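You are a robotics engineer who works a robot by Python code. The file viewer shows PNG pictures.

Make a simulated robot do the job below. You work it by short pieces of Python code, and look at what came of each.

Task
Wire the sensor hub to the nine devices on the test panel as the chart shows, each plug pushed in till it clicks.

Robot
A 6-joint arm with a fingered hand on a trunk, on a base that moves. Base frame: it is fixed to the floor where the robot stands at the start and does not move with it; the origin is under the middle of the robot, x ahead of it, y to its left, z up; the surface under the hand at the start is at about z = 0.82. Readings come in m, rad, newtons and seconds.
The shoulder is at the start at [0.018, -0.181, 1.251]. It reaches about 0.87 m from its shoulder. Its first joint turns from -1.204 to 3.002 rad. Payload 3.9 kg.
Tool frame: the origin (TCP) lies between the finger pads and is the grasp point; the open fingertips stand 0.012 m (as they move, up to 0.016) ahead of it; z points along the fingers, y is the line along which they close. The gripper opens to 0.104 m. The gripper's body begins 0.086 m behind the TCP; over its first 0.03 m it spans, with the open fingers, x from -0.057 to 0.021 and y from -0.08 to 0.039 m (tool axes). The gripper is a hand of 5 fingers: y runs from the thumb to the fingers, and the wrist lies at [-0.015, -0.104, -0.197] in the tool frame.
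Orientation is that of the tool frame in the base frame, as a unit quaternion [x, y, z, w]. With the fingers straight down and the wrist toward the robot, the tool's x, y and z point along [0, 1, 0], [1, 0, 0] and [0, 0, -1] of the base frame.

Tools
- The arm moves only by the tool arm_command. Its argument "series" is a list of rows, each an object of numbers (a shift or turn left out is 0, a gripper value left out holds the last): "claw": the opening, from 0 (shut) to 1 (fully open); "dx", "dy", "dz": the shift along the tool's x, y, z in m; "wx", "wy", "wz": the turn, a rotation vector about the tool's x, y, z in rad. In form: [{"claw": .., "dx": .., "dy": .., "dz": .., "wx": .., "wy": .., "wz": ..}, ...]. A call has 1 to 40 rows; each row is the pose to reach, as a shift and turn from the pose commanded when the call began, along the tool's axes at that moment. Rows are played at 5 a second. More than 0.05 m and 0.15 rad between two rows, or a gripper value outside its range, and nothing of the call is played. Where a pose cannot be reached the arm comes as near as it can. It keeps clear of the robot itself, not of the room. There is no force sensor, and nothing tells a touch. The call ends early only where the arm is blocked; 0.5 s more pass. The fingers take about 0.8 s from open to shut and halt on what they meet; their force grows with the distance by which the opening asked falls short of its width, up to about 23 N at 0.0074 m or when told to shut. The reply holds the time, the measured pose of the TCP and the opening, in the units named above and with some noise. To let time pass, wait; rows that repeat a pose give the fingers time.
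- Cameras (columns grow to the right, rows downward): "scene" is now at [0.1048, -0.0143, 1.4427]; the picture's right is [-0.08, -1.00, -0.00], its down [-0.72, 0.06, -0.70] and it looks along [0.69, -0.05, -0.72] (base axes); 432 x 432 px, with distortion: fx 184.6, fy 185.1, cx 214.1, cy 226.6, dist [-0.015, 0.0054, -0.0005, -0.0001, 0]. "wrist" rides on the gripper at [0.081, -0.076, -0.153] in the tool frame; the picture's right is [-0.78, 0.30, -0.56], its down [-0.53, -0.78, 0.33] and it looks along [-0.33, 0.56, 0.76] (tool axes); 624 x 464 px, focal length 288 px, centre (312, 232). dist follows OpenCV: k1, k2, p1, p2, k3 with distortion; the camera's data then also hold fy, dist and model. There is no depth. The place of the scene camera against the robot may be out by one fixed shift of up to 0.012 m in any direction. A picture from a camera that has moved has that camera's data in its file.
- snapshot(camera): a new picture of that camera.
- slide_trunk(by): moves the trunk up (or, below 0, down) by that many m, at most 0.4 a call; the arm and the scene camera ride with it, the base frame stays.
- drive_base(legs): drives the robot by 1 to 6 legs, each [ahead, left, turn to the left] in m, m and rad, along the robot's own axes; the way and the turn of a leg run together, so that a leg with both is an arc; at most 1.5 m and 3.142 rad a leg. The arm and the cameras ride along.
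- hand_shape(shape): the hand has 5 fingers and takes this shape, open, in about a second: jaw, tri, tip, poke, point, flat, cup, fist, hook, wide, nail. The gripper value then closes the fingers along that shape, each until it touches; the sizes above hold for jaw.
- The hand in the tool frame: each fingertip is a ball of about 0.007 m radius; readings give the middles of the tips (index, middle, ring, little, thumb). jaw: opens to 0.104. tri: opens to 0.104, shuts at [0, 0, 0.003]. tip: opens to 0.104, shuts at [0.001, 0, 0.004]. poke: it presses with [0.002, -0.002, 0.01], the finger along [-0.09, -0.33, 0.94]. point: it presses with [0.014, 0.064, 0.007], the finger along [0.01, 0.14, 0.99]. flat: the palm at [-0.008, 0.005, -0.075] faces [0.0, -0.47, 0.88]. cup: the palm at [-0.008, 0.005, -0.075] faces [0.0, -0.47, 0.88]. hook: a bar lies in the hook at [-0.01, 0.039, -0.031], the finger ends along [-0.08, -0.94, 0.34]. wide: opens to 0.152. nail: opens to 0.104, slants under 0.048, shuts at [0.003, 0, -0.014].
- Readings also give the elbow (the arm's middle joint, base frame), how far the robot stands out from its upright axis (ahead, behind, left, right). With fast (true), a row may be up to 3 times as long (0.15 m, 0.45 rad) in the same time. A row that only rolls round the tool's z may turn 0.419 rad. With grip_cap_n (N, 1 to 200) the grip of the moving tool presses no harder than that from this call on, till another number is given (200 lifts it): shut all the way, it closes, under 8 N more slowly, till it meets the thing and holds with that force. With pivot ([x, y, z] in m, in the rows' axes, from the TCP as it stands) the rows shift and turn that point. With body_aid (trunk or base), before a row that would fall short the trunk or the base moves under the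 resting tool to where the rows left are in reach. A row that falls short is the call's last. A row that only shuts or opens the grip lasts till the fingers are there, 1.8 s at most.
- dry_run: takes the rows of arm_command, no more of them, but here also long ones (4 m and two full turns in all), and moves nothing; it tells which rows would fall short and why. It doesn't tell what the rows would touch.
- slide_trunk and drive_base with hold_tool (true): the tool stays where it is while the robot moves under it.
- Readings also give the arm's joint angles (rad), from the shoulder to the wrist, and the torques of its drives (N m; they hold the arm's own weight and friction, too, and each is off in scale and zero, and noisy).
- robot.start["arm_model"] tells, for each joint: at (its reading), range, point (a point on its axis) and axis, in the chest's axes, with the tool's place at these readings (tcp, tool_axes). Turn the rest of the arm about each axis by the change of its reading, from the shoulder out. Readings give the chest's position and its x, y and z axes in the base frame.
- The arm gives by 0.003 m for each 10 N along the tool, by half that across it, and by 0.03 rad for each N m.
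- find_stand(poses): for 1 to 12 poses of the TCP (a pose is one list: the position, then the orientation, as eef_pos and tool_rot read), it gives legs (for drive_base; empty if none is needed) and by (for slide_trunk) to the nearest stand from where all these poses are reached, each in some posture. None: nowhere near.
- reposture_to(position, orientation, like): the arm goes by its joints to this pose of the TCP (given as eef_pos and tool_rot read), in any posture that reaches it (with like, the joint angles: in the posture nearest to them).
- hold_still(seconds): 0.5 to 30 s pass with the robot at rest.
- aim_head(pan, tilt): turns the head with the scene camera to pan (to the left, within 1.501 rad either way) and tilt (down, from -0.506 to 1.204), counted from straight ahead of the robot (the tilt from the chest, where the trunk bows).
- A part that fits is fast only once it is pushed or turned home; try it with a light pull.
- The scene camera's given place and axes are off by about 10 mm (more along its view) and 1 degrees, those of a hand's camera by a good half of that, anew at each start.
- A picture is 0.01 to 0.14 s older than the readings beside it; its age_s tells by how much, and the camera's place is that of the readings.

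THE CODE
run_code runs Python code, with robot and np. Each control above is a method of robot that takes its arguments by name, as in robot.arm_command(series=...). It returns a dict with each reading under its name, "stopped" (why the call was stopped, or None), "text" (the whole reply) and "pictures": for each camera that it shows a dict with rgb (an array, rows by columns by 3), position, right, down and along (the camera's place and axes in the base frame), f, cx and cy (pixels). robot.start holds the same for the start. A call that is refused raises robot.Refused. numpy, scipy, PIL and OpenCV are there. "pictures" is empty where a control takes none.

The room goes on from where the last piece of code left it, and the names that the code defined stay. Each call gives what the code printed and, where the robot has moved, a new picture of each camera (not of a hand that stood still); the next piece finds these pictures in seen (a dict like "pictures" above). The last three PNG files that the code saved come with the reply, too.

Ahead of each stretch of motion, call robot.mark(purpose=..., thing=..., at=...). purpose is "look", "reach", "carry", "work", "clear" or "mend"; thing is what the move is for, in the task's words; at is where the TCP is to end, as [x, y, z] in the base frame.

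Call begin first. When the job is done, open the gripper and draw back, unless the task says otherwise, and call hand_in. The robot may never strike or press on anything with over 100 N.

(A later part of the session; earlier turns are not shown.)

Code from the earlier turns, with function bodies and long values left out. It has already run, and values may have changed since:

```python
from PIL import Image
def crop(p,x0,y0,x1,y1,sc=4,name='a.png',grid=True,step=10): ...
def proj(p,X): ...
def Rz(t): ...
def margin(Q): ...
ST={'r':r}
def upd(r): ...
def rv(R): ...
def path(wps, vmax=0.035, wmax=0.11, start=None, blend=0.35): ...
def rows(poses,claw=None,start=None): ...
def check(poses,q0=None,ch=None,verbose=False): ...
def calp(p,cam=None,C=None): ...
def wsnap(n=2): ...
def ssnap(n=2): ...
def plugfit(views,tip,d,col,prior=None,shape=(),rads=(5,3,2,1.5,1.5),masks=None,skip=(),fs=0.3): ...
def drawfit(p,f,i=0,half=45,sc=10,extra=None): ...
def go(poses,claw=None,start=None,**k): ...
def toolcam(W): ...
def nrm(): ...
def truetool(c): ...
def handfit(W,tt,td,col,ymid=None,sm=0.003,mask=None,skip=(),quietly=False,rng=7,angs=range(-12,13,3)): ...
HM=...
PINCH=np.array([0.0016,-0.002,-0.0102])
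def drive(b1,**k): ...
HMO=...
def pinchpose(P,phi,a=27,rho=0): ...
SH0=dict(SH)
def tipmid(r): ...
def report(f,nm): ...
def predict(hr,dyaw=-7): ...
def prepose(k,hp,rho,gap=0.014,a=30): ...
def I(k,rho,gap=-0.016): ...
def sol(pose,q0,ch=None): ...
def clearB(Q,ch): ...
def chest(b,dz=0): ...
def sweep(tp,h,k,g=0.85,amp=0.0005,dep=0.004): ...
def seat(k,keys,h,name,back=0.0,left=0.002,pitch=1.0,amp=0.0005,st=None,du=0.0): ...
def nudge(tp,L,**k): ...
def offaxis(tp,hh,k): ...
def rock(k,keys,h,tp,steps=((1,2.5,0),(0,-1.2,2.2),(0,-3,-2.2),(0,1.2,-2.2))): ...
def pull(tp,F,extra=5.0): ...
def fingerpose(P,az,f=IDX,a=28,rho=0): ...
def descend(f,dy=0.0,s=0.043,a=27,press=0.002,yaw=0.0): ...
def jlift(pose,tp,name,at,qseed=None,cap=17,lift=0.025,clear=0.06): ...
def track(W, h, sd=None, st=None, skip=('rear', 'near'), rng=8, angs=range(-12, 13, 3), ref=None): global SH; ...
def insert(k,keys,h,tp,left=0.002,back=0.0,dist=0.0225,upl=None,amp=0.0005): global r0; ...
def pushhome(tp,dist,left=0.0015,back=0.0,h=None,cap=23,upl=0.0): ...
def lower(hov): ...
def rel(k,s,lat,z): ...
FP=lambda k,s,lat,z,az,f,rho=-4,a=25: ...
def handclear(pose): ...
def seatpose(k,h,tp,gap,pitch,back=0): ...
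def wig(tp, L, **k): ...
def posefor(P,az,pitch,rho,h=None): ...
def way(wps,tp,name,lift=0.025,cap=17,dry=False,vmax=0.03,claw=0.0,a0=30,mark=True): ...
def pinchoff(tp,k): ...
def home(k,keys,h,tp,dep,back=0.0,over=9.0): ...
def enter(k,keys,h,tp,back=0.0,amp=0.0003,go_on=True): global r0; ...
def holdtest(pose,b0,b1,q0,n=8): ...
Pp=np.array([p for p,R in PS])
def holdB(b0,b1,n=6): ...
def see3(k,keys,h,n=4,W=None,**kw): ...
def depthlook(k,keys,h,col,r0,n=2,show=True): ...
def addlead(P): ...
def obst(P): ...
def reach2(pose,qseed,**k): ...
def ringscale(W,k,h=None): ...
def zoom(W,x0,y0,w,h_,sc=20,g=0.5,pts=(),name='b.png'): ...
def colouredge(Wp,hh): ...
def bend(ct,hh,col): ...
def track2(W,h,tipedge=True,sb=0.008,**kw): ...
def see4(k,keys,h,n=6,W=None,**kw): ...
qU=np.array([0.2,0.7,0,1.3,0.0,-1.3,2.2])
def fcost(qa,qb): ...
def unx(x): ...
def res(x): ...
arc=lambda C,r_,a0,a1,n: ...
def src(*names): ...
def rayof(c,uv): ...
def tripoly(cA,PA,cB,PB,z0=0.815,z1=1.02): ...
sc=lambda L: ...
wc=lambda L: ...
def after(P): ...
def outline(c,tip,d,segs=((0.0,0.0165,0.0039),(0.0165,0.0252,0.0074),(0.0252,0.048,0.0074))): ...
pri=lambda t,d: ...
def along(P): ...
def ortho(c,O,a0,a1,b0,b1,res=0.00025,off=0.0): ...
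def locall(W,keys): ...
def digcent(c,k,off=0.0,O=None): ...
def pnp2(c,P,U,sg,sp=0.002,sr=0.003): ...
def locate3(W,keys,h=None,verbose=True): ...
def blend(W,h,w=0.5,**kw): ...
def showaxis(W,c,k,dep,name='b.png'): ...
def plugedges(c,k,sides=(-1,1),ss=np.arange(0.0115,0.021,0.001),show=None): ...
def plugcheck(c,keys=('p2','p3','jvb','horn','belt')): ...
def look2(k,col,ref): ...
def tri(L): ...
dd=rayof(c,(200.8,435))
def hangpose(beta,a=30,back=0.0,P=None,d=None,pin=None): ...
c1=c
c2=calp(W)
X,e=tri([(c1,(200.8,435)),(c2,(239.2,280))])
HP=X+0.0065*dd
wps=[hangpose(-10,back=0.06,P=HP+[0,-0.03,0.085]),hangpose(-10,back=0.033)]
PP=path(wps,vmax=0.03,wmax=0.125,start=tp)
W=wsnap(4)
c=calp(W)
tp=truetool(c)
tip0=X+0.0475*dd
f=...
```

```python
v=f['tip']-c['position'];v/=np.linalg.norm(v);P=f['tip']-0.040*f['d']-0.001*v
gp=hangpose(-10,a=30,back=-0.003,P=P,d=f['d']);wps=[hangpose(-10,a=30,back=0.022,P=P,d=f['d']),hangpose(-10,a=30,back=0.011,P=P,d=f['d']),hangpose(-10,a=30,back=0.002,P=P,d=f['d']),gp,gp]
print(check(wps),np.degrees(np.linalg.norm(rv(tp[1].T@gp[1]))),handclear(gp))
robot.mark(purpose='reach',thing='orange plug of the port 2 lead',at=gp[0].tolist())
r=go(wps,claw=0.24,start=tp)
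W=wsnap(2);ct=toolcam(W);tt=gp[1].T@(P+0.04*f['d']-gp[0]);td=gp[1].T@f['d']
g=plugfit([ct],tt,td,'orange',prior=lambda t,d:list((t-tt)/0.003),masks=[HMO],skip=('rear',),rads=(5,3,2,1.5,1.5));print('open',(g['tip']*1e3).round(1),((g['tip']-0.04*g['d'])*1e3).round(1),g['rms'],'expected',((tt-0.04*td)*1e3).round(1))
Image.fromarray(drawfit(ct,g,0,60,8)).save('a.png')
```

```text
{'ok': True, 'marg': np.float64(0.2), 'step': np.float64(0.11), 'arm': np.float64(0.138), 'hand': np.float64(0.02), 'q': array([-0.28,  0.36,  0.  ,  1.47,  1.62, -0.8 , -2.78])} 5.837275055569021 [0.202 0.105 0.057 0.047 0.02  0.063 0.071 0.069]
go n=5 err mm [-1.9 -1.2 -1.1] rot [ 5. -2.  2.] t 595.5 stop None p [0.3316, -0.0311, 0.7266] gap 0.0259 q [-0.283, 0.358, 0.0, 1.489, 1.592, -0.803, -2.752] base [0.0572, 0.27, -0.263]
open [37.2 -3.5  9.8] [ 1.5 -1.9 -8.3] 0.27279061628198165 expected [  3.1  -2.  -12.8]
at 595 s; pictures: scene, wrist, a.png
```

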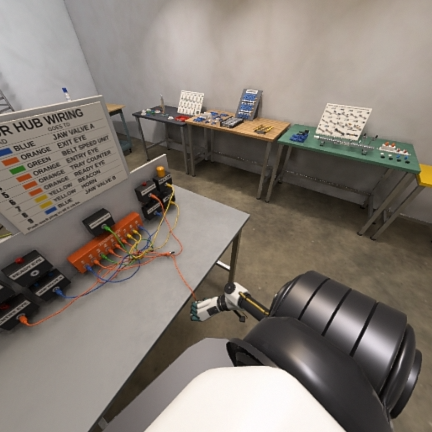

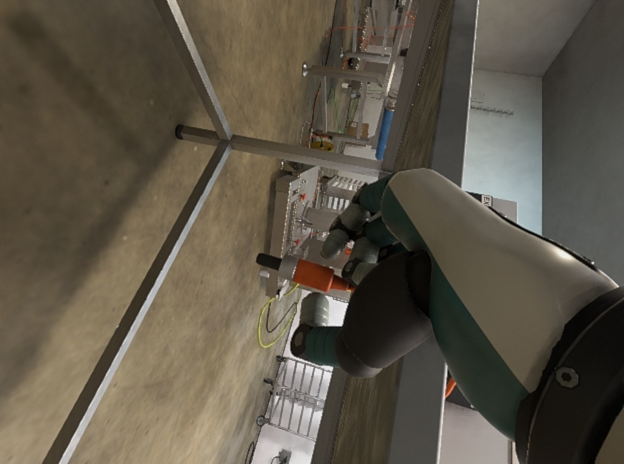

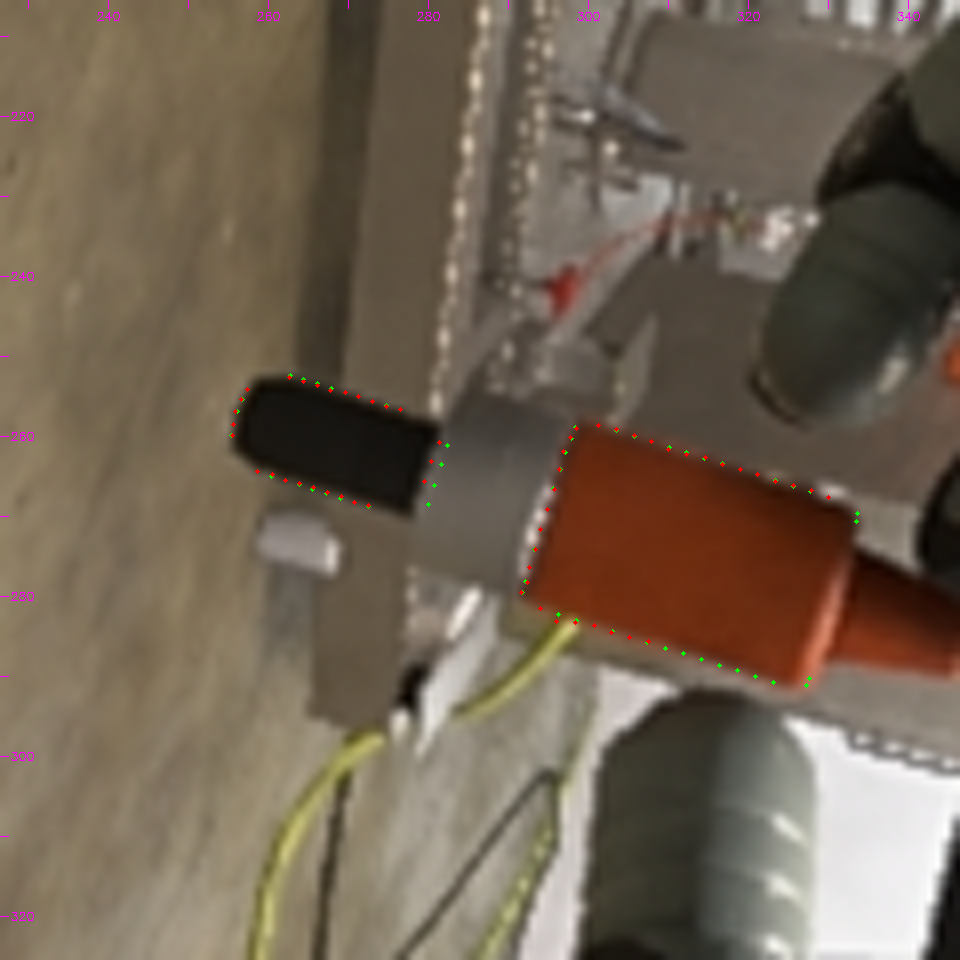

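```python
tp=truetool(calp(W));wv=np.array([0.985,-0.174,0]);wv=wv-(wv@f['d'])*f['d'];wv/=np.linalg.norm(wv)
p_=(tp[0]+0.002*wv+0.0005*f['d'],tp[1]);rw=rows([p_]*5,0.0,tp);rw[0]['claw']=0.24
r=upd(robot.arm_command(series=rw,grip_cap_n=8));print(r['finger_gap'],r['fingertips'][0],r['fingertips'][4])
W=wsnap(4);ct=toolcam(W);tt=g['tip']+[0.001,0,-0.002]
g=plugfit([ct],tt,g['d'],'orange',prior=lambda t,d:list((t-tt)/0.005),masks=[HM],skip=('rear','near'),rads=(5,3,2,1.5,1.5));g['cW']=ct;g['mid']=g['tip']-0.038*g['d'];g['fm']=tipmid(W['rd']);g['col']='orange';report(g,'held')
Image.fromarray(drawfit(ct,g,0,55,9)).save('a.png')
```

```text
0.0079 [0.0027, 0.0099, -0.0132] [0.0021, -0.0148, -0.0145]
held tip [36.8 -7.2  6.7] s 39.7 axis-tips [ 2.8 -5.2 -3.6] yaw 0.7 tilt 37.4 n 47 rms 0.34 sd [0.23 0.44 0.93]
at 597 s; pictures: scene, wrist, a.png
```

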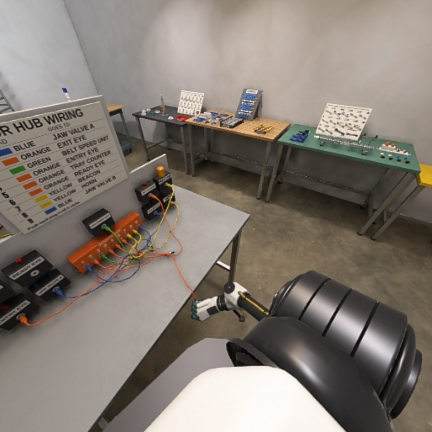

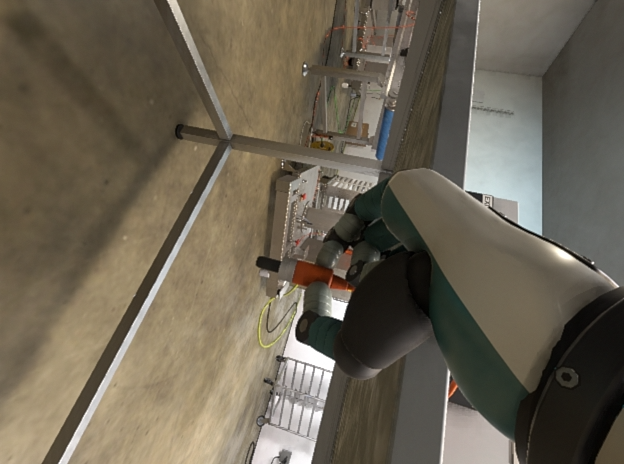

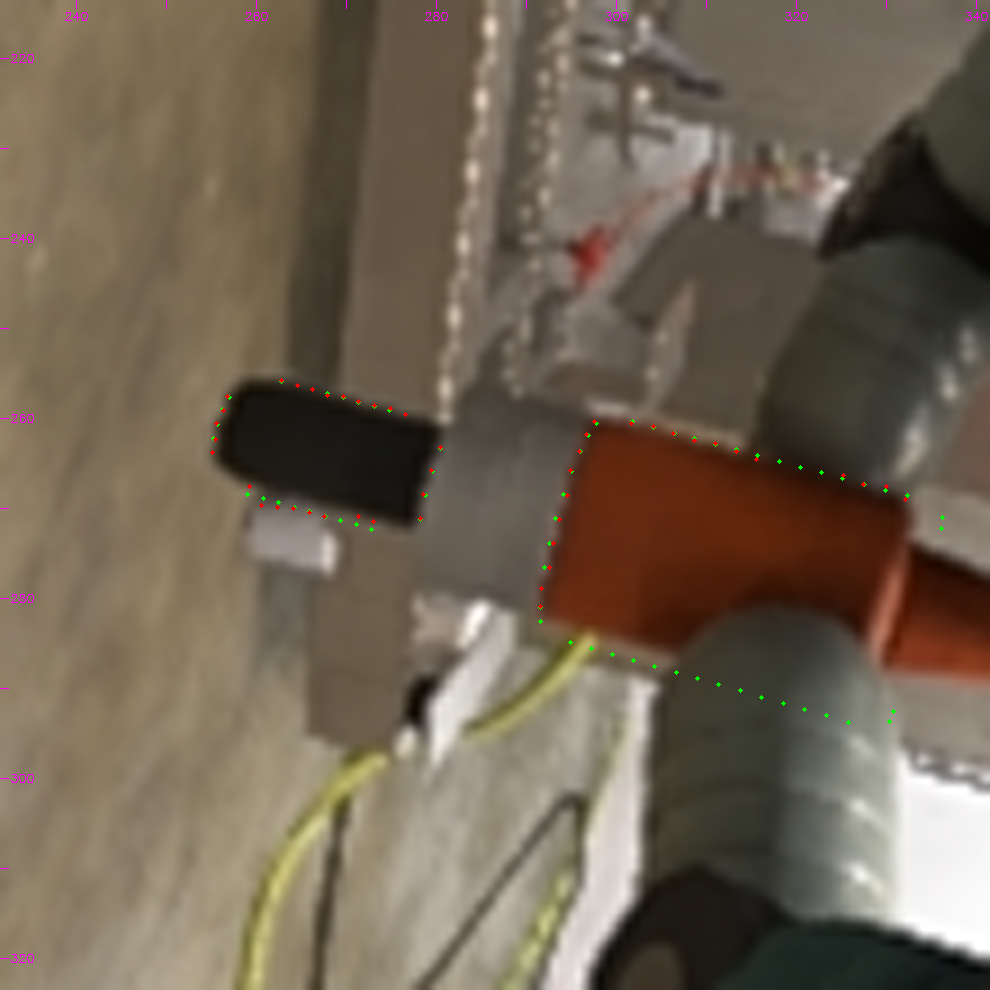

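```python
d0=np.array([np.cos(0.49),-0.03,np.sin(0.49)]);d0/=np.linalg.norm(d0)
hr=dict(g,tip=np.array([0.002,-0.0024,-0.0105])+0.0425*d0,d=d0,sh=dict(SH0));hr['mid']=hr['tip']-0.038*d0;hr.pop('cW');hp=predict(hr,-2)
for rho in(20,10,0):
  print('rho',rho,handclear(I('exit',rho)))
  for hd in(-15,-5,5,15,25,35):
    o=[]
    for y in np.arange(0.3,1.0,0.05):
        ch=chest(np.array([0.085,y,np.radians(hd)]),0.1);m=[]
        for ps in(I('exit',rho,0.03),I('exit',rho,-0.025)):
            qq,ok=sol(ps,qU,ch);m.append(margin(qq) if ok and qq[5]<0 else -1)
        if min(m)>0.15: o.append('%.2f(%.2f)'%(y,min(m)))
    print('  h',hd,' '.join(o))
```

```text
rho 20 [0.05  0.089 0.042 0.028 0.073 0.031 0.033 0.035]
  h -15 
  h -5 0.60(0.19) 0.65(0.29) 0.70(0.27)
  h 5 0.50(0.16) 0.55(0.26) 0.60(0.37) 0.65(0.48) 0.70(0.53) 0.75(0.52) 0.80(0.38)
  h 15 0.45(0.24) 0.50(0.34) 0.55(0.40) 0.60(0.40) 0.65(0.42) 0.70(0.46) 0.75(0.53) 0.80(0.61) 0.85(0.51) 0.90(0.21)
  h 25 0.35(0.23) 0.40(0.33) 0.45(0.31) 0.50(0.30) 0.55(0.30) 0.60(0.33) 0.65(0.39) 0.70(0.50) 0.75(0.62) 0.80(0.61) 0.85(0.64) 0.90(0.53)
  h 35 0.30(0.29) 0.35(0.25) 0.40(0.22) 0.45(0.20) 0.50(0.21) 0.55(0.27) 0.60(0.37)
rho 10 [0.049 0.085 0.042 0.028 0.073 0.031 0.033 0.035]
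  h -15 
  h -5 0.65(0.24) 0.70(0.24)
  h 5 0.55(0.21) 0.60(0.32) 0.65(0.42) 0.70(0.52) 0.75(0.50) 0.80(0.40) 0.85(0.22)
  h 15 0.45(0.19) 0.50(0.29) 0.55(0.40) 0.60(0.44) 0.65(0.45) 0.70(0.48) 0.75(0.54) 0.80(0.61) 0.85(0.54) 0.90(0.33)
  h 25 0.35(0.19) 0.40(0.28) 0.45(0.34) 0.50(0.33) 0.55(0.32) 0.60(0.33) 0.65(0.36) 0.70(0.43) 0.75(0.53) 0.80(0.66) 0.85(0.67) 0.90(0.60) 0.95(0.31)
  h 35 0.30(0.29) 0.35(0.26) 0.40(0.23) 0.45(0.21) 0.50(0.20) 0.55(0.21) 0.60(0.27) 0.65(0.40)
rho 0 [0.048 0.08  0.042 0.028 0.073 0.031 0.033 0.034]
  h -15 
  h -5 0.65(0.17) 0.70(0.16)
  h 5 0.55(0.18) 0.60(0.27) 0.65(0.38) 0.70(0.48) 0.75(0.45) 0.80(0.37) 0.85(0.23)
  h 15 0.45(0.16) 0.50(0.25) 0.55(0.35) 0.60(0.46) 0.65(0.51) 0.70(0.53) 0.75(0.57) 0.80(0.64) 0.85(0.53) 0.90(0.36)
  h 25 0.35(0.17) 0.40(0.25) 0.45(0.34) 0.50(0.36) 0.55(0.36) 0.60(0.36) 0.65(0.38) 0.70(0.42) 0.75(0.49) 0.80(0.59) 0.85(0.71) 0.90(0.61) 0.95(0.38)
  h 35 0.30(0.26) 0.35(0.27) 0.40(0.25) 0.45(0.24) 0.50(0.22) 0.55(0.22) 0.60(0.24) 0.65(0.29) 0.70(0.41)
at 597 s; pictures: none, as the robot has not moved
```

```python
b0=np.array(ST['r']['robot x, y, heading']);W=wsnap(1);tp=truetool(calp(W));qM=np.array([0.2,0.7,0,1.4,0.9,-1.3,0.0])
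for bx in [(0.085,0.53,np.radians(16)),(0.085,0.5,np.radians(20))]:
  for w in [((0.46,0.17,0.97),105,0,5),((0.50,0.22,0.98),95,0,8),((0.53,0.25,0.99),88,0,10),((0.56,0.28,1.0),80,0,10)]:
    ps=pinchpose(w[0],w[1],30+w[2],w[3]);qq,ok=sol(ps,qM);m,cl,qe=holdtest(ps,b0,np.array(bx),qq);print(np.round(bx,2),w,ok,qq.round(2),'hold m %.2f cl %.3f'%(m,cl),qe.round(2))
up1=(tp[0]+[-0.005,0.005,0.07],tp[1])
wps=[up1,((0.30,0.0,0.865),158,-25,0),((0.345,0.07,0.92),135,0,0),((0.43,0.16,0.965),110,0,5),((0.50,0.22,0.98),95,0,8)]
PP=way(wps,tp,'',lift=0,dry=True);Pp=np.array([p+R@PINCH for p,R in PP]);print(np.c_[Pp,np.linalg.norm(Pp-[0.565,-0.125,0.835],axis=1)].round(3)[::2])
```

```text
[0.08 0.53 0.28] ((0.46, 0.17, 0.97), 105, 0, 5) True [ 0.2  -0.37  0.    1.87  0.3  -1.74 -0.21] hold m -1.00 cl 0.096 [-0.73  1.62  0.    1.53  2.48 -0.63 -0.88]
[0.08 0.53 0.28] ((0.5, 0.22, 0.98), 95, 0, 8) False [ 0.25 -0.4   0.    1.76  0.   -1.63 -0.1 ] hold m -1.00 cl 0.114 [-0.85  1.85  0.    1.64  2.86 -0.31 -0.83]
[0.08 0.53 0.28] ((0.53, 0.25, 0.99), 88, 0, 10) False [ 0.29 -0.4   0.    1.69 -0.17 -1.56  0.02] hold m -1.00 cl 0.114 [-0.42  1.2   0.    2.06  1.31 -0.7   0.74]
[0.08 0.53 0.28] ((0.56, 0.28, 1.0), 80, 0, 10) False [ 0.32 -0.4   0.    1.65 -0.35 -1.48  0.14] hold m -1.00 cl 0.117 [-0.77  1.61  0.    2.09  0.72 -0.28  1.63]
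[0.08 0.5  0.35] ((0.46, 0.17, 0.97), 105, 0, 5) True [ 0.2  -0.37  0.    1.87  0.3  -1.74 -0.21] hold m -1.00 cl 0.074 [-1.03  1.84  0.    1.4   2.86 -0.58 -1.34]
[0.08 0.5  0.35] ((0.5, 0.22, 0.98), 95, 0, 8) False [ 0.25 -0.4   0.    1.76  0.   -1.63 -0.1 ] hold m -1.00 cl 0.087 [-0.92  1.86  0.    1.59  2.86 -0.34 -1.02]
[0.08 0.5  0.35] ((0.53, 0.25, 0.99), 88, 0, 10) False [ 0.29 -0.4   0.    1.69 -0.17 -1.56  0.02] hold m -1.00 cl 0.114 [-0.73  1.53  0.    2.16  1.22 -0.29  1.04]
[0.08 0.5  0.35] ((0.56, 0.28, 1.0), 80, 0, 10) False [ 0.32 -0.4   0.    1.65 -0.35 -1.48  0.14] hold m -1.00 cl 0.117 [-0.83  1.61  0.    2.15  0.6  -0.3   1.78]
Traceback (most recent call last):
  File "code331", line 7, in <module>
    PP=way(wps,tp,'',lift=0,dry=True);Pp=np.array([p+R@PINCH for p,R in PP]);print(np.c_[Pp,np.linalg.norm(Pp-[0.565,-0.125,0.835],axis=1)].round(3)[::2])
  File "code215", line 6, in way
    pose=w if len(w)==2 else pinchpose(w[0],w[1],a0+w[2],w[3]);qq,ok=sol(pose,Q[-1]);assert ok,(w,qq);Q.append(qq)
                                                                                            ^^
AssertionError: (((0.5, 0.22, 0.98), 95, 0, 8), array([ 0.2452, -0.4014,  0.    ,  1.764 ,  0.0035, -1.6264, -0.1015]))
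at 597 s; pictures: none, as the robot has not moved
```

```python
bx=np.array([0.085,0.45,np.radians(21)]);dth=bx[2]-b0[2]
def after(P,b0=b0,b1=bx): return (np.array([b1[0],b1[1],0])+Rz(b1[2]-b0[2])@(np.array(P)-[b0[0],b0[1],0])).round(3)
for w in [((0.35,-0.10,0.99),110,0,0),((0.36,-0.08,0.99),100,0,10),((0.37,-0.09,0.98),90,0,10),((0.37,-0.09,0.98),110,0,10),((0.38,-0.10,0.98),80,0,10),((0.35,-0.07,0.98),125,0,10),((0.38,-0.10,1.0),95,0,15)]:
    qq,ok=sol(pinchpose(w[0],w[1],30+w[2],w[3]),qM);print(w,ok,round(margin(qq),2),qq.round(2),after(w[0]),round(w[1]+np.degrees(dth)))
ch=chest(bx,0.1)
for w in [((0.58,0.35,1.0),105,0,12),((0.60,0.36,1.0),85,0,14),((0.63,0.38,1.0),55,0,17),((0.69,0.385,0.995),15,0,20)]:
    qq,ok=sol(pinchpose(w[0],w[1],30+w[2],w[3]),[0,0.7,0,1.5,0.5,-1.0,1.0],ch);print(w,ok,round(margin(qq),2),qq.round(2))
```

```text
((0.35, -0.1, 0.99), 110, 0, 0) True 0.63 [ 0.01  0.86  0.    1.88  1.55 -1.3  -0.21] [0.54  0.323 0.99 ] 146
((0.36, -0.08, 0.99), 100, 0, 10) True 0.54 [ 0.05  0.72  0.    1.97  1.27 -1.45  0.12] [0.536 0.345 0.99 ] 136
((0.37, -0.09, 0.98), 90, 0, 10) True 0.54 [ 0.    0.72  0.    1.98  1.18 -1.34  0.25] [0.55  0.343 0.98 ] 126
((0.37, -0.09, 0.98), 110, 0, 10) True 0.38 [ 0.18  0.63  0.    1.81  1.28 -1.62 -0.11] [0.55  0.343 0.98 ] 146
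((0.38, -0.1, 0.98), 80, 0, 10) True 0.51 [-0.03  0.72  0.    2.    1.07 -1.27  0.42] [0.564 0.341 0.98 ] 116
((0.35, -0.07, 0.98), 125, 0, 10) True 0.2 [ 0.21  0.57  0.    1.81  1.29 -1.81 -0.28] [0.522 0.348 0.98 ] 161
((0.38, -0.1, 1.0), 95, 0, 15) True 0.42 [ 0.17  0.66  0.    1.88  1.19 -1.58  0.2 ] [0.564 0.341 1.   ] 131
((0.58, 0.35, 1.0), 105, 0, 12) True 0.46 [-0.    0.68  0.    2.06  0.93 -1.33  0.66]
((0.6, 0.36, 1.0), 85, 0, 14) True 0.44 [ 0.03  0.49  0.    2.07  0.59 -1.43  0.95]
((0.63, 0.38, 1.0), 55, 0, 17) True 0.44 [ 0.15  0.16  0.    1.99  0.06 -1.57  1.26]
((0.69, 0.385, 0.995), 15, 0, 20) True 0.36 [ 0.37 -0.04  0.    1.63 -0.42 -1.6   1.84]
at 597 s; pictures: none, as the robot has not moved
```

```python
up1=(tp[0]+[-0.004,0.002,0.06],tp[1])
wps=[up1,((0.305,-0.03,0.868),162,-42,3),((0.335,-0.06,0.935),128,-10,6),((0.372,-0.10,0.985),92,0,8)]
PP=path([w if len(w)==2 else pinchpose(w[0],w[1],30+w[2],w[3]) for w in wps],vmax=0.028,wmax=0.125,start=tp);ck=check(PP);print(len(PP),ck)
print(np.array([p+R@PINCH for p,R in PP]).round(3)[::2]);assert ck['ok'] and ck['marg']>0.1 and ck['hand']>0.012
robot.mark(purpose='carry',thing='orange plug of the port 2 lead to the exit eye',at=I('exit',20,0.016)[0].tolist())
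r=go(PP,claw=0.0,start=tp,grip_cap_n=17);print(r['fingertips'][0],r['fingertips'][4])
W=wsnap(6);ct=toolcam(W);SH=dict(SH0);tt=hr['tip']
g=handfit(W,hr['tip'],hr['d'],'orange',skip=('rear','near'),angs=range(-12,13,3))
Image.fromarray(drawfit(ct,g,0,55,9)).save('a.png');S=ssnap(6);crop(S,60,200,230,350,sc=6,name='b.png')
```

```text
22 {'ok': True, 'marg': np.float64(0.29), 'step': np.float64(0.26), 'arm': np.float64(0.145), 'hand': np.float64(0.019), 'q': array([ 0.01,  0.76,  0.  ,  1.95,  1.25, -1.31,  0.19])}
[[ 0.322 -0.032  0.744]
 [ 0.318 -0.031  0.793]
 [ 0.313 -0.03   0.82 ]
 [ 0.309 -0.03   0.846]
 [ 0.309 -0.033  0.869]
 [ 0.315 -0.04   0.89 ]
 [ 0.324 -0.048  0.91 ]
 [ 0.333 -0.058  0.929]
 [ 0.345 -0.07   0.948]
 [ 0.358 -0.085  0.966]
 [ 0.37  -0.097  0.982]]
go n=22 err mm [-0.7  1.9 -0.6] rot [-3. -2.  2.] t 602.2 stop None p [0.3732, -0.0982, 0.9758] gap 0.007 q [0.016, 0.754, 0.0, 1.962, 1.232, -1.325, 0.202] base [0.0572, 0.27, -0.263]
[0.0027, 0.0099, -0.0132] [0.0027, -0.014, -0.0146]
in hand tip [36.7 -3.7 11. ] mid [ 3.3 -2.4 -7. ] yaw -2.0 tilt 28.2 n 52 rms 0.25 sd 0.63
at 602 s; pictures: scene, wrist, a.png, b.png
```

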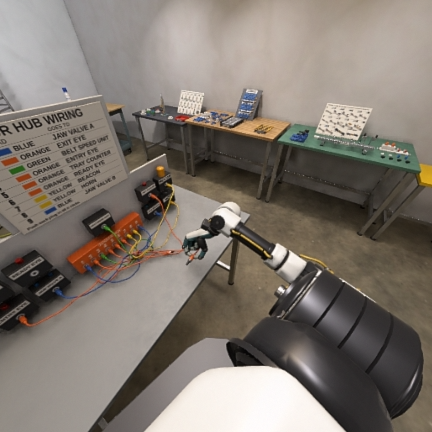

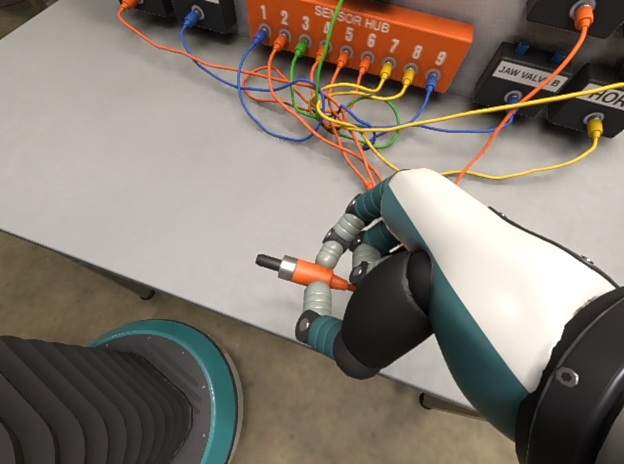

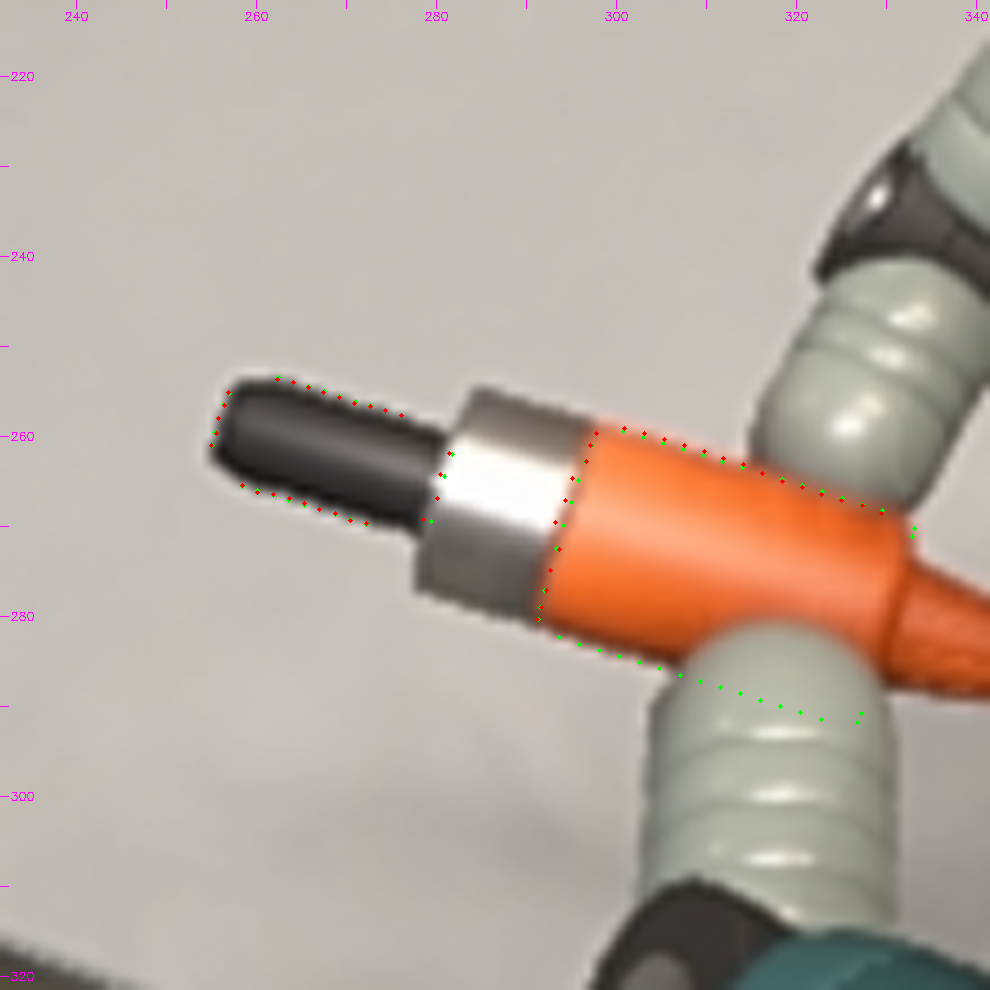

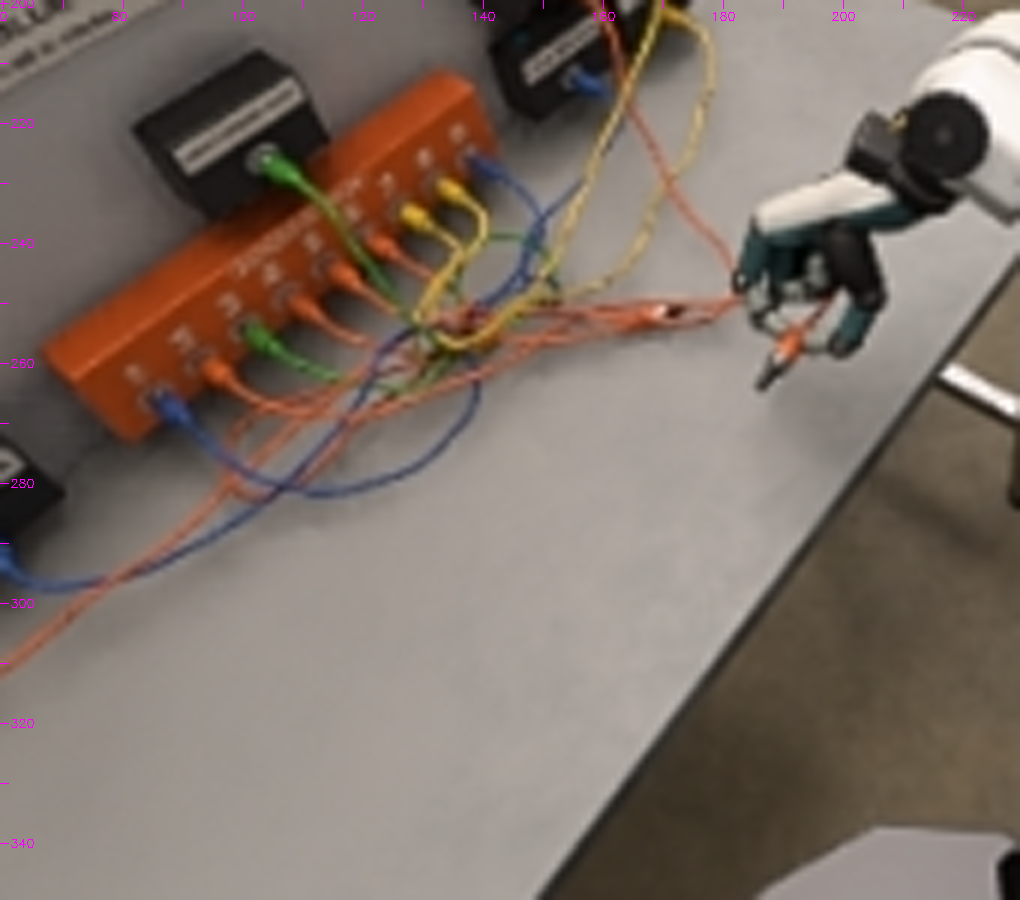

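```python
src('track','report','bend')
fm=tipmid(W['rd']);print(fm)
print('bend',np.degrees(bend(ct,g,'orange')[:2]))
def pri(t,d):
    s=(t-fm)@d;e=t-s*d-fm;nn=np.array([-d[2],0,d[0]])/np.hypot(d[0],d[2]);return [(e[1]+0.0010)/0.0004,(e@nn-0.003)/0.001]
g2=plugfit([ct],g['tip'],g['d'],'orange',prior=pri,masks=[HM],skip=('rear','near'),rads=(2,1.5,1.5));g2['cW']=ct;g2['mid']=g2['tip']-0.038*g2['d'];g2['fm']=fm;g2['col']='orange';report(g2,'prior');print('bend',np.degrees(bend(ct,g2,'orange')[:2]))
g3=plugfit([ct],g2['tip'],g2['d'],'orange',prior=lambda t,d:5*np.array(pri(t,d)),masks=[HM],skip=('rear','near'),rads=(2,1.5,1.5));g3['cW']=ct;g3['mid']=g3['tip']-0.038*g3['d'];g3['fm']=fm;g3['col']='orange';report(g3,'strong');print('bend',np.degrees(bend(ct,g3,'orange')[:2]))
```

```text
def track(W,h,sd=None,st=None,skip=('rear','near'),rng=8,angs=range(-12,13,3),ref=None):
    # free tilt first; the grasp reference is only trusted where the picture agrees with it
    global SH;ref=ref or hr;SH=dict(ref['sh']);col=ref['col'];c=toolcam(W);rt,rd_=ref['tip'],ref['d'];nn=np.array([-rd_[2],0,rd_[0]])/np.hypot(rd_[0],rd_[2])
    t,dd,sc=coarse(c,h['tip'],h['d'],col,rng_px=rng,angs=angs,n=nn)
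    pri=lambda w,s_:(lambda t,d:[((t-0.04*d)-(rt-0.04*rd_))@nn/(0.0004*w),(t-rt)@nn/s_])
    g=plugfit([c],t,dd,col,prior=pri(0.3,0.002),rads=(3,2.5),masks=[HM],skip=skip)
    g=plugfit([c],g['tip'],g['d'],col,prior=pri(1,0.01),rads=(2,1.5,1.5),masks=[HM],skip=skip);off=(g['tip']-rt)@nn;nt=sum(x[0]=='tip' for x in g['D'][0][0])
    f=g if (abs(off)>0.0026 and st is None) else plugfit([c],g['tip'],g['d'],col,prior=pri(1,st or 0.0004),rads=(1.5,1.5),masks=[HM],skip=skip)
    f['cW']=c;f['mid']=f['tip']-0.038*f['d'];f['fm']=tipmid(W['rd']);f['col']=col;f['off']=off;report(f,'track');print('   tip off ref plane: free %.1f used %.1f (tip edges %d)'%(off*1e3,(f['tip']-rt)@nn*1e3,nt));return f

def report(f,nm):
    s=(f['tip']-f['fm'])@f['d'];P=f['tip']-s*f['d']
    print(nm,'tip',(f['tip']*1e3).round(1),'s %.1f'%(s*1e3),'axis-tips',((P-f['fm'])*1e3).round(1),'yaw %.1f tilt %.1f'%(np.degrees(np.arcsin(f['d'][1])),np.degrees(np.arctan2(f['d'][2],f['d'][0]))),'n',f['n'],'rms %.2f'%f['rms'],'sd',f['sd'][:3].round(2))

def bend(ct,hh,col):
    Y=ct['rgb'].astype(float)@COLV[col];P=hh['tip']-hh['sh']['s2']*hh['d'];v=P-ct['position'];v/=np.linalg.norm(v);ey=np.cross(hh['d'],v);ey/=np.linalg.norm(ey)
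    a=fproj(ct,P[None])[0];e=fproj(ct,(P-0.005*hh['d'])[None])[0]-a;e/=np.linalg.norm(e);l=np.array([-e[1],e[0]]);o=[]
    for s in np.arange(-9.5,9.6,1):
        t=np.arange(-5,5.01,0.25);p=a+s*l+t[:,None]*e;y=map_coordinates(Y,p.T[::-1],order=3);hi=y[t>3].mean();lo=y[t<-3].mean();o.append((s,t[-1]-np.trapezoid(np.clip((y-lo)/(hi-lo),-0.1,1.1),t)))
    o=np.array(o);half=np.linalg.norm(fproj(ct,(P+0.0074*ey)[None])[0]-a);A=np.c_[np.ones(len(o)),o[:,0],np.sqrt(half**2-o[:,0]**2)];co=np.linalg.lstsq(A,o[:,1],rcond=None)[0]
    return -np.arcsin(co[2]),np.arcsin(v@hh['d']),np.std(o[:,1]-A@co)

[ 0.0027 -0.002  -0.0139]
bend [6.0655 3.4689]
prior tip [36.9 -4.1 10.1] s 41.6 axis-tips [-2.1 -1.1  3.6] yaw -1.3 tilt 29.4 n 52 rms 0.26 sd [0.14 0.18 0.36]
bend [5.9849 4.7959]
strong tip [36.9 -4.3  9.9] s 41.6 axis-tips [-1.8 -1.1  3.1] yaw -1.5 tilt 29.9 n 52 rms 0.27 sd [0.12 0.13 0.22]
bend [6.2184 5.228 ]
at 602 s; pictures: none, as the robot has not moved
```

```python
hr=dict(g3);hr['sh']=dict(SH0)
drive(np.array([0.08,0.41,np.radians(13)]))
W=wsnap(4);h=track2(W,hr);Image.fromarray(drawfit(h['cW'],h,0,55,9)).save('a.png');S=ssnap(8);crop(S,130,190,300,320,sc=7,name='b.png')
```

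```text
drive clear [0.237 0.139] max base x 0.081 tcp ends [0.531 0.239 0.978]
t 604.5 stop None p [0.5299, 0.2341, 0.976] gap 0.007 q [0.014, 0.752, 0.0, 1.965, 1.23, -1.325, 0.202] base [0.0795, 0.4078, 0.23]
track tip [37.  -4.1  9.3] s 41.3 axis-tips [-1.8 -1.4  3.2] yaw -1.0 tilt 29.0 n 52 rms 0.26 sd [0.12 0.15 0.29]
   tip off ref plane: free -0.6 used -0.6 (tip edges 5)
  with bend 3.0 (sd 0.09, bias 0.5) tip [37.3 -4.3  9.1] s 41.4 axis-tips [-2.  -1.   3.8] yaw -1.7 tilt 27.7 n 52 rms 0.29 sd [0.11 0.15 0.29]
at 604 s; pictures: scene, wrist, a.png, b.png
```

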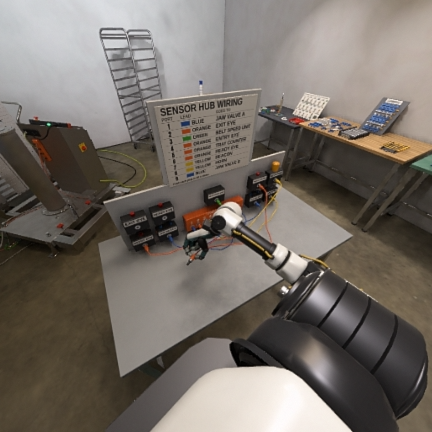

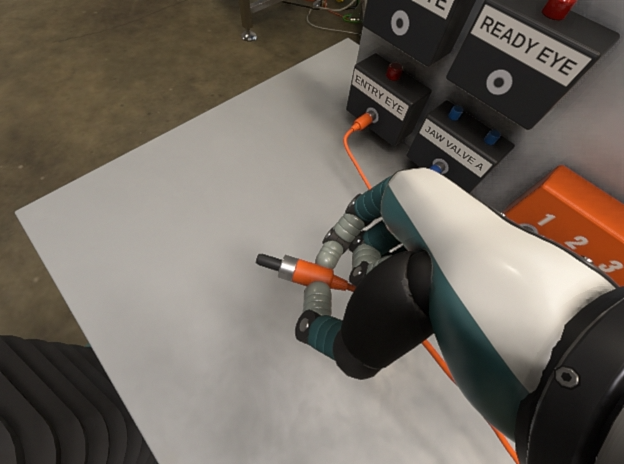

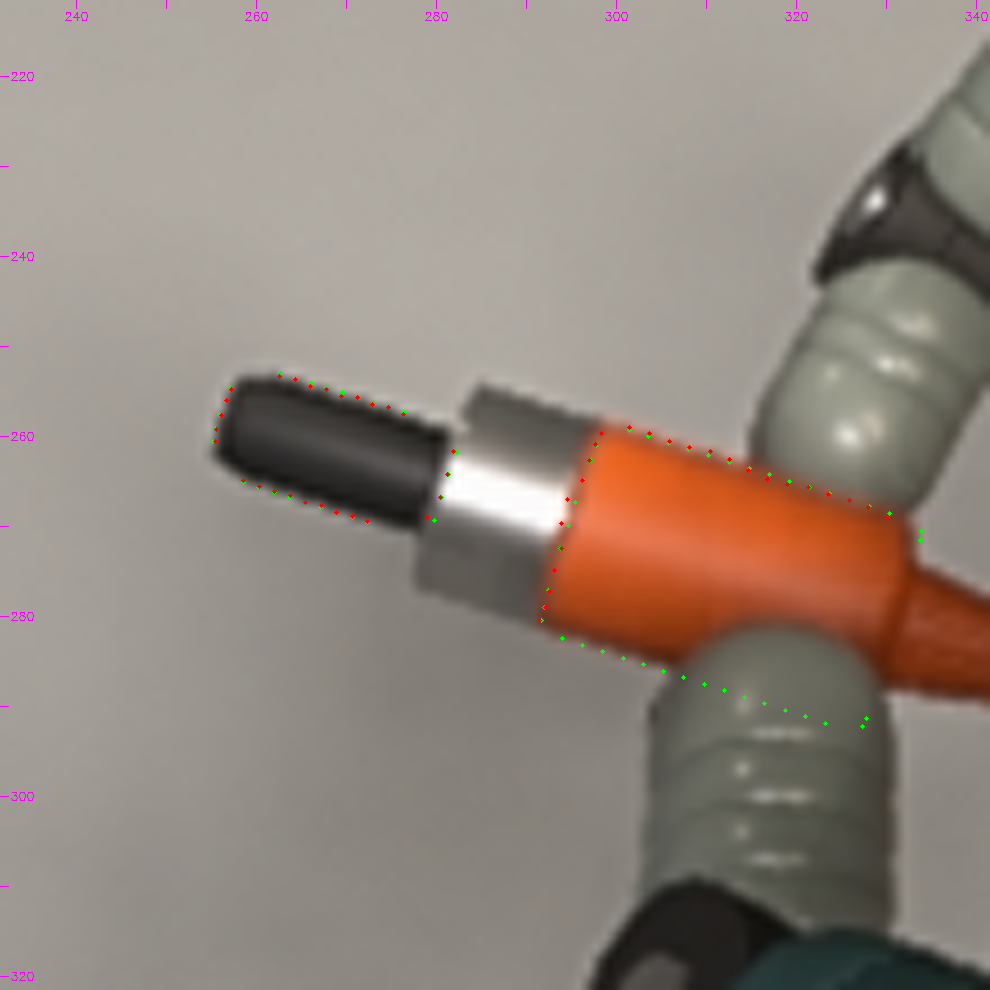

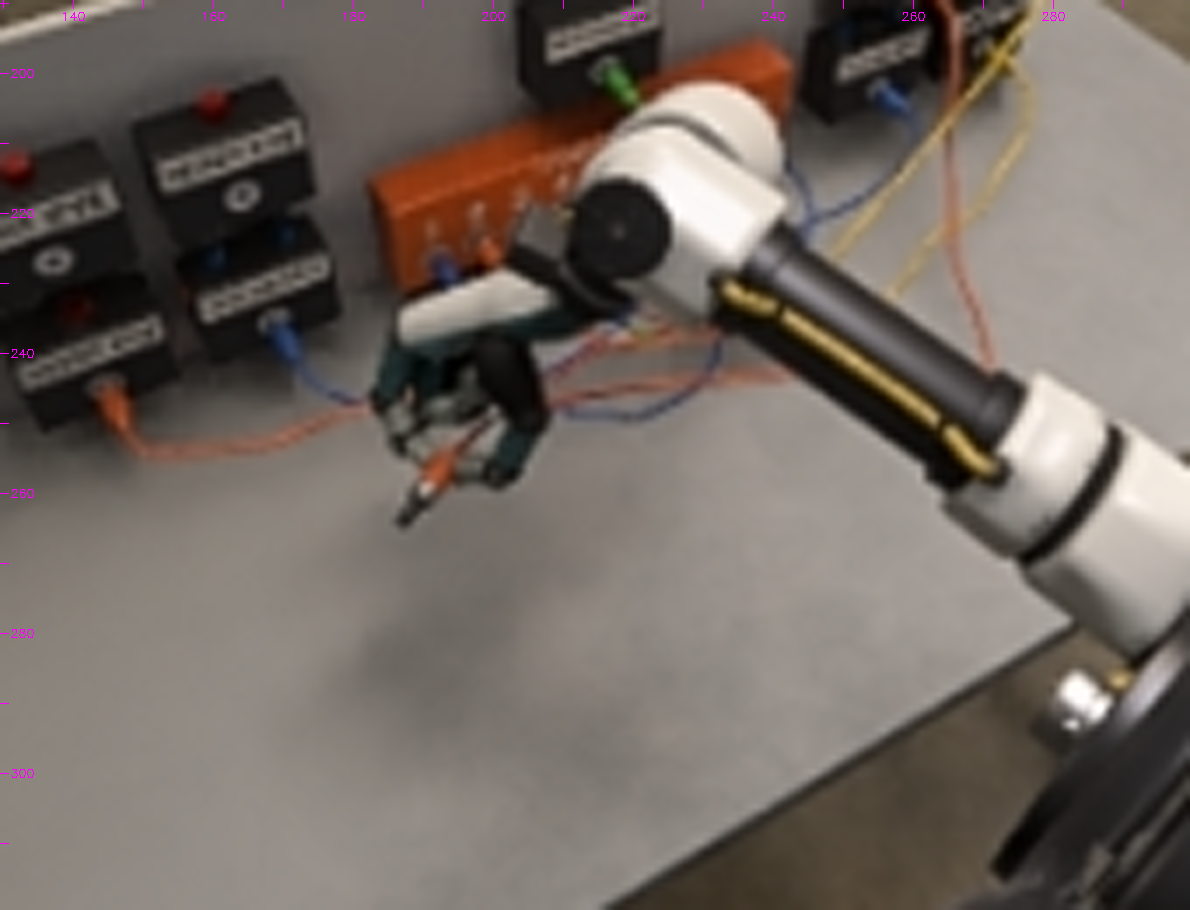

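```python
drive(np.array([0.085,0.46,np.radians(20)]))
W=wsnap(2);h=track2(W,hr);c=calp(W);tp=truetool(c)
if abs(h['d'][1]-hr['d'][1])<0.12 and abs(h['d'][2]-hr['d'][2])<0.12:
    wps=[((0.59,0.365,0.995),92,0,12),((0.635,0.385,0.995),50,0,17)]
    r=way(wps,tp,'',lift=0,mark=False)
    W=wsnap(4);h=track2(W,h)
Image.fromarray(drawfit(h['cW'],h,0,55,9)).save('a.png');S=ssnap(8);crop(S,140,180,320,300,sc=6,name='b.png')
```

```text
drive clear [0.209 0.161] max base x 0.085 tcp ends [0.55  0.345 0.978]
t 606.2 stop None p [0.5539, 0.3413, 0.976] gap 0.0069 q [0.014, 0.754, 0.0, 1.962, 1.232, -1.325, 0.202] base [0.085, 0.4639, 0.348]
track tip [37.3 -3.9  8.8] s 41.3 axis-tips [-1.7 -1.4  3.1] yaw -0.6 tilt 28.4 n 52 rms 0.25 sd [0.13 0.16 0.3 ]
   tip off ref plane: free -1.1 used -1.1 (tip edges 5)
  with bend 2.6 (sd 0.06, bias 0.5) tip [37.6 -4.1  8.5] s 41.3 axis-tips [-1.9 -1.   3.6] yaw -1.4 tilt 27.1 n 52 rms 0.28 sd [0.11 0.15 0.29]
12 {'ok': True, 'marg': np.float64(0.46), 'step': np.float64(0.2), 'arm': np.float64(0.179), 'hand': np.float64(0.102), 'q': array([ 0.18,  0.1 ,  0.  ,  1.93, -0.03, -1.55,  1.29])} q2max 0.73
go n=12 err mm [ 0.3  0.5 -2.3] rot [ 2. -2.  1.] t 610.1 stop None p [0.6364, 0.3879, 0.9875] gap 0.0069 q [0.188, 0.082, 0.0, 1.941, -0.051, -1.562, 1.285] base [0.085, 0.4636, 0.348]
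track tip [37.7 -4.8  7.5] s 41.5 axis-tips [-1.7 -1.4  3.3] yaw -1.9 tilt 26.3 n 52 rms 0.29 sd [0.13 0.16 0.3 ]
   tip off ref plane: free -2.5 used -2.5 (tip edges 5)
  with bend -1.1 (sd 0.05, bias 0.5) tip [38.3 -5.3  6.7] s 41.5 axis-tips [-1.9 -1.1  4.2] yaw -3.0 tilt 23.8 n 52 rms 0.35 sd [0.13 0.16 0.31]
at 610 s; pictures: scene, wrist, a.png, b.png
```

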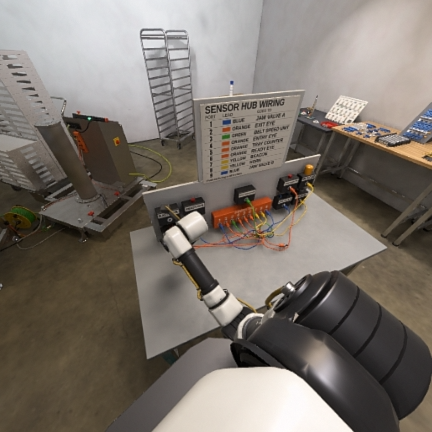

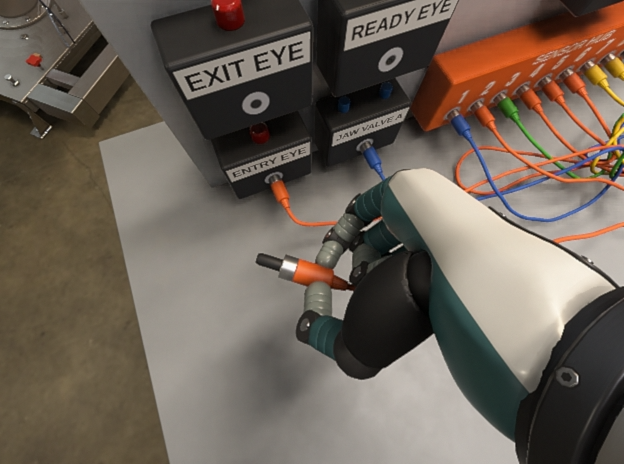

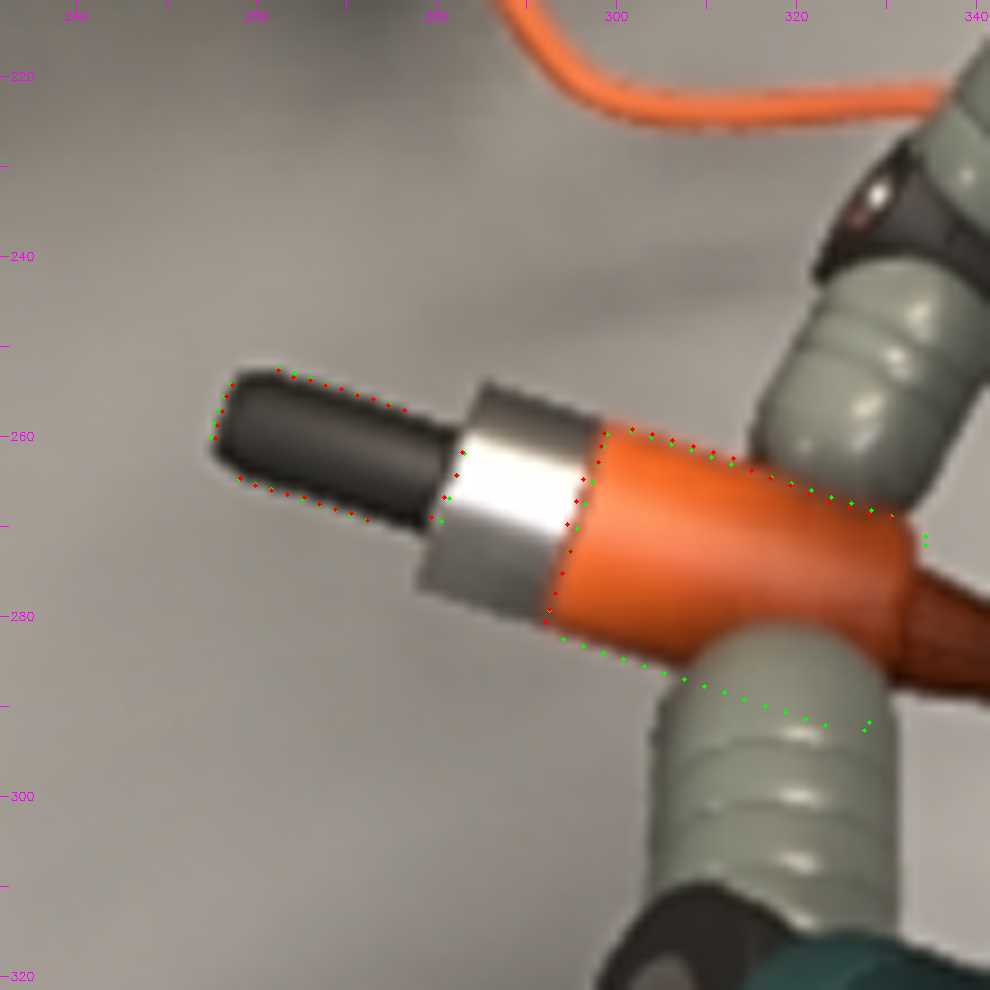

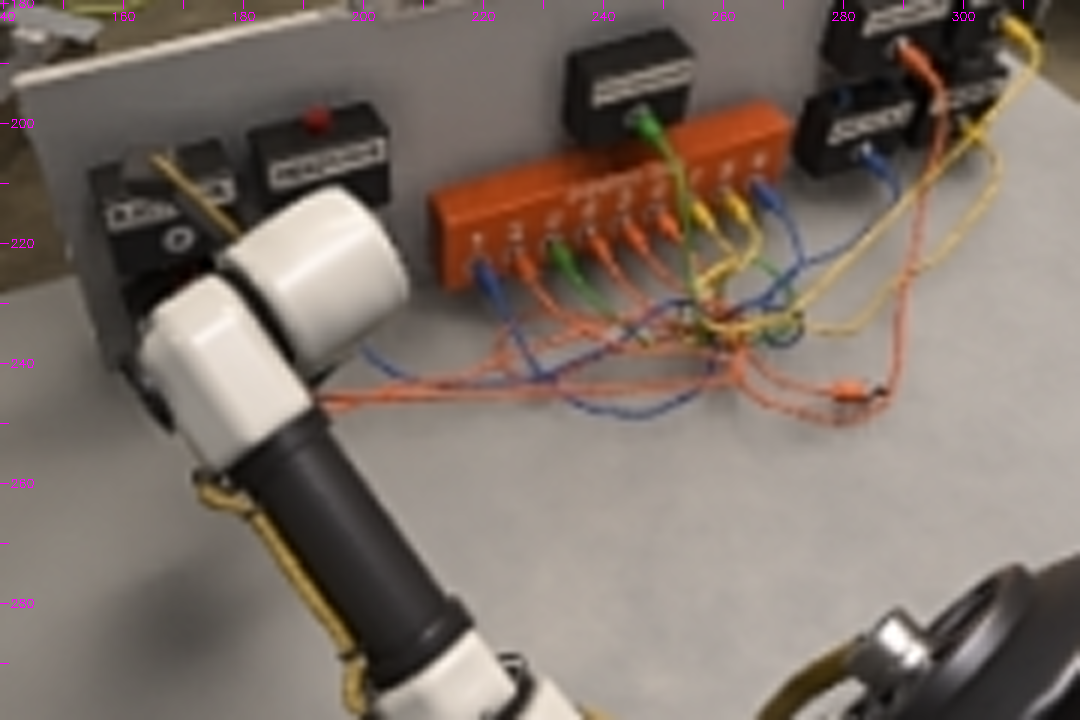

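```python
c=locate3(W,['exit','ready'],h);tp=truetool(c);h=blend(W,h,0.6)
hp=predict(h,-4);pre=prepose('exit',hp,25,0.018);print(check([pre,(pre[0]+0.04*nrm(),pre[1])]))
wps=[((0.69,0.382,0.99),16,0,22),pre]
r=way(wps,tp,'',lift=0,mark=False)
KEYS=['exit','ready']
W,c,h,tp=see4('exit',KEYS,hp)
```

```text
rings {'exit': 0.01, 'ready': 0.01} e [-0.2  0.8 -0.4 -0.1  0.3 -0.6] sd z 0.5
track tip [37.7 -4.8  7.5] s 41.5 axis-tips [-1.7 -1.4  3.3] yaw -1.9 tilt 26.3 n 52 rms 0.29 sd [0.13 0.16 0.3 ]
   tip off ref plane: free -2.5 used -2.5 (tip edges 5)
{'ok': True, 'marg': np.float64(0.33), 'step': np.float64(0.83), 'arm': np.float64(0.098), 'hand': np.float64(0.021), 'q': array([ 0.68,  0.03,  0.  ,  1.13, -0.33, -1.59,  2.13])}
9 {'ok': True, 'marg': np.float64(0.33), 'step': np.float64(0.16), 'arm': np.float64(0.138), 'hand': np.float64(0.061), 'q': array([ 0.56,  0.01,  0.  ,  1.35, -0.35, -1.68,  2.11])} q2max 0.07
go n=9 err mm [ 1.8 -3.4 -0.8] rot [-1. -1. -2.] t 612.9 stop None p [0.7265, 0.3812, 0.9772] gap 0.0062 q [0.555, -0.012, 0.0, 1.365, -0.372, -1.693, 2.11] base [0.085, 0.4636, 0.348]
track tip [38.2 -6.   6.8] s 41.6 axis-tips [-1.7 -2.1  3.4] yaw -3.3 tilt 24.8 n 52 rms 0.35 sd [0.18 0.2  0.36]
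   tip off ref plane: free -3.4 used -3.4 (tip edges 5)
  with bend -0.1 (sd 0.03, bias 0.5) tip [38.2 -6.   6.8] s 41.6 axis-tips [-1.7 -2.1  3.4] yaw -3.2 tilt 24.9 n 52 rms 0.36 sd [0.13 0.16 0.32]
rings {'exit': 0.01, 'ready': 0.01} e [ 0.4 -0.3  0.4 -0.2  0.3  1. ] sd z 0.3
tip vs exit: gap 18.5 left -1.0 up 0.3 | axis yaw -0.8 pitch 0.6
at 613 s; pictures: scene, wrist, a.png
```

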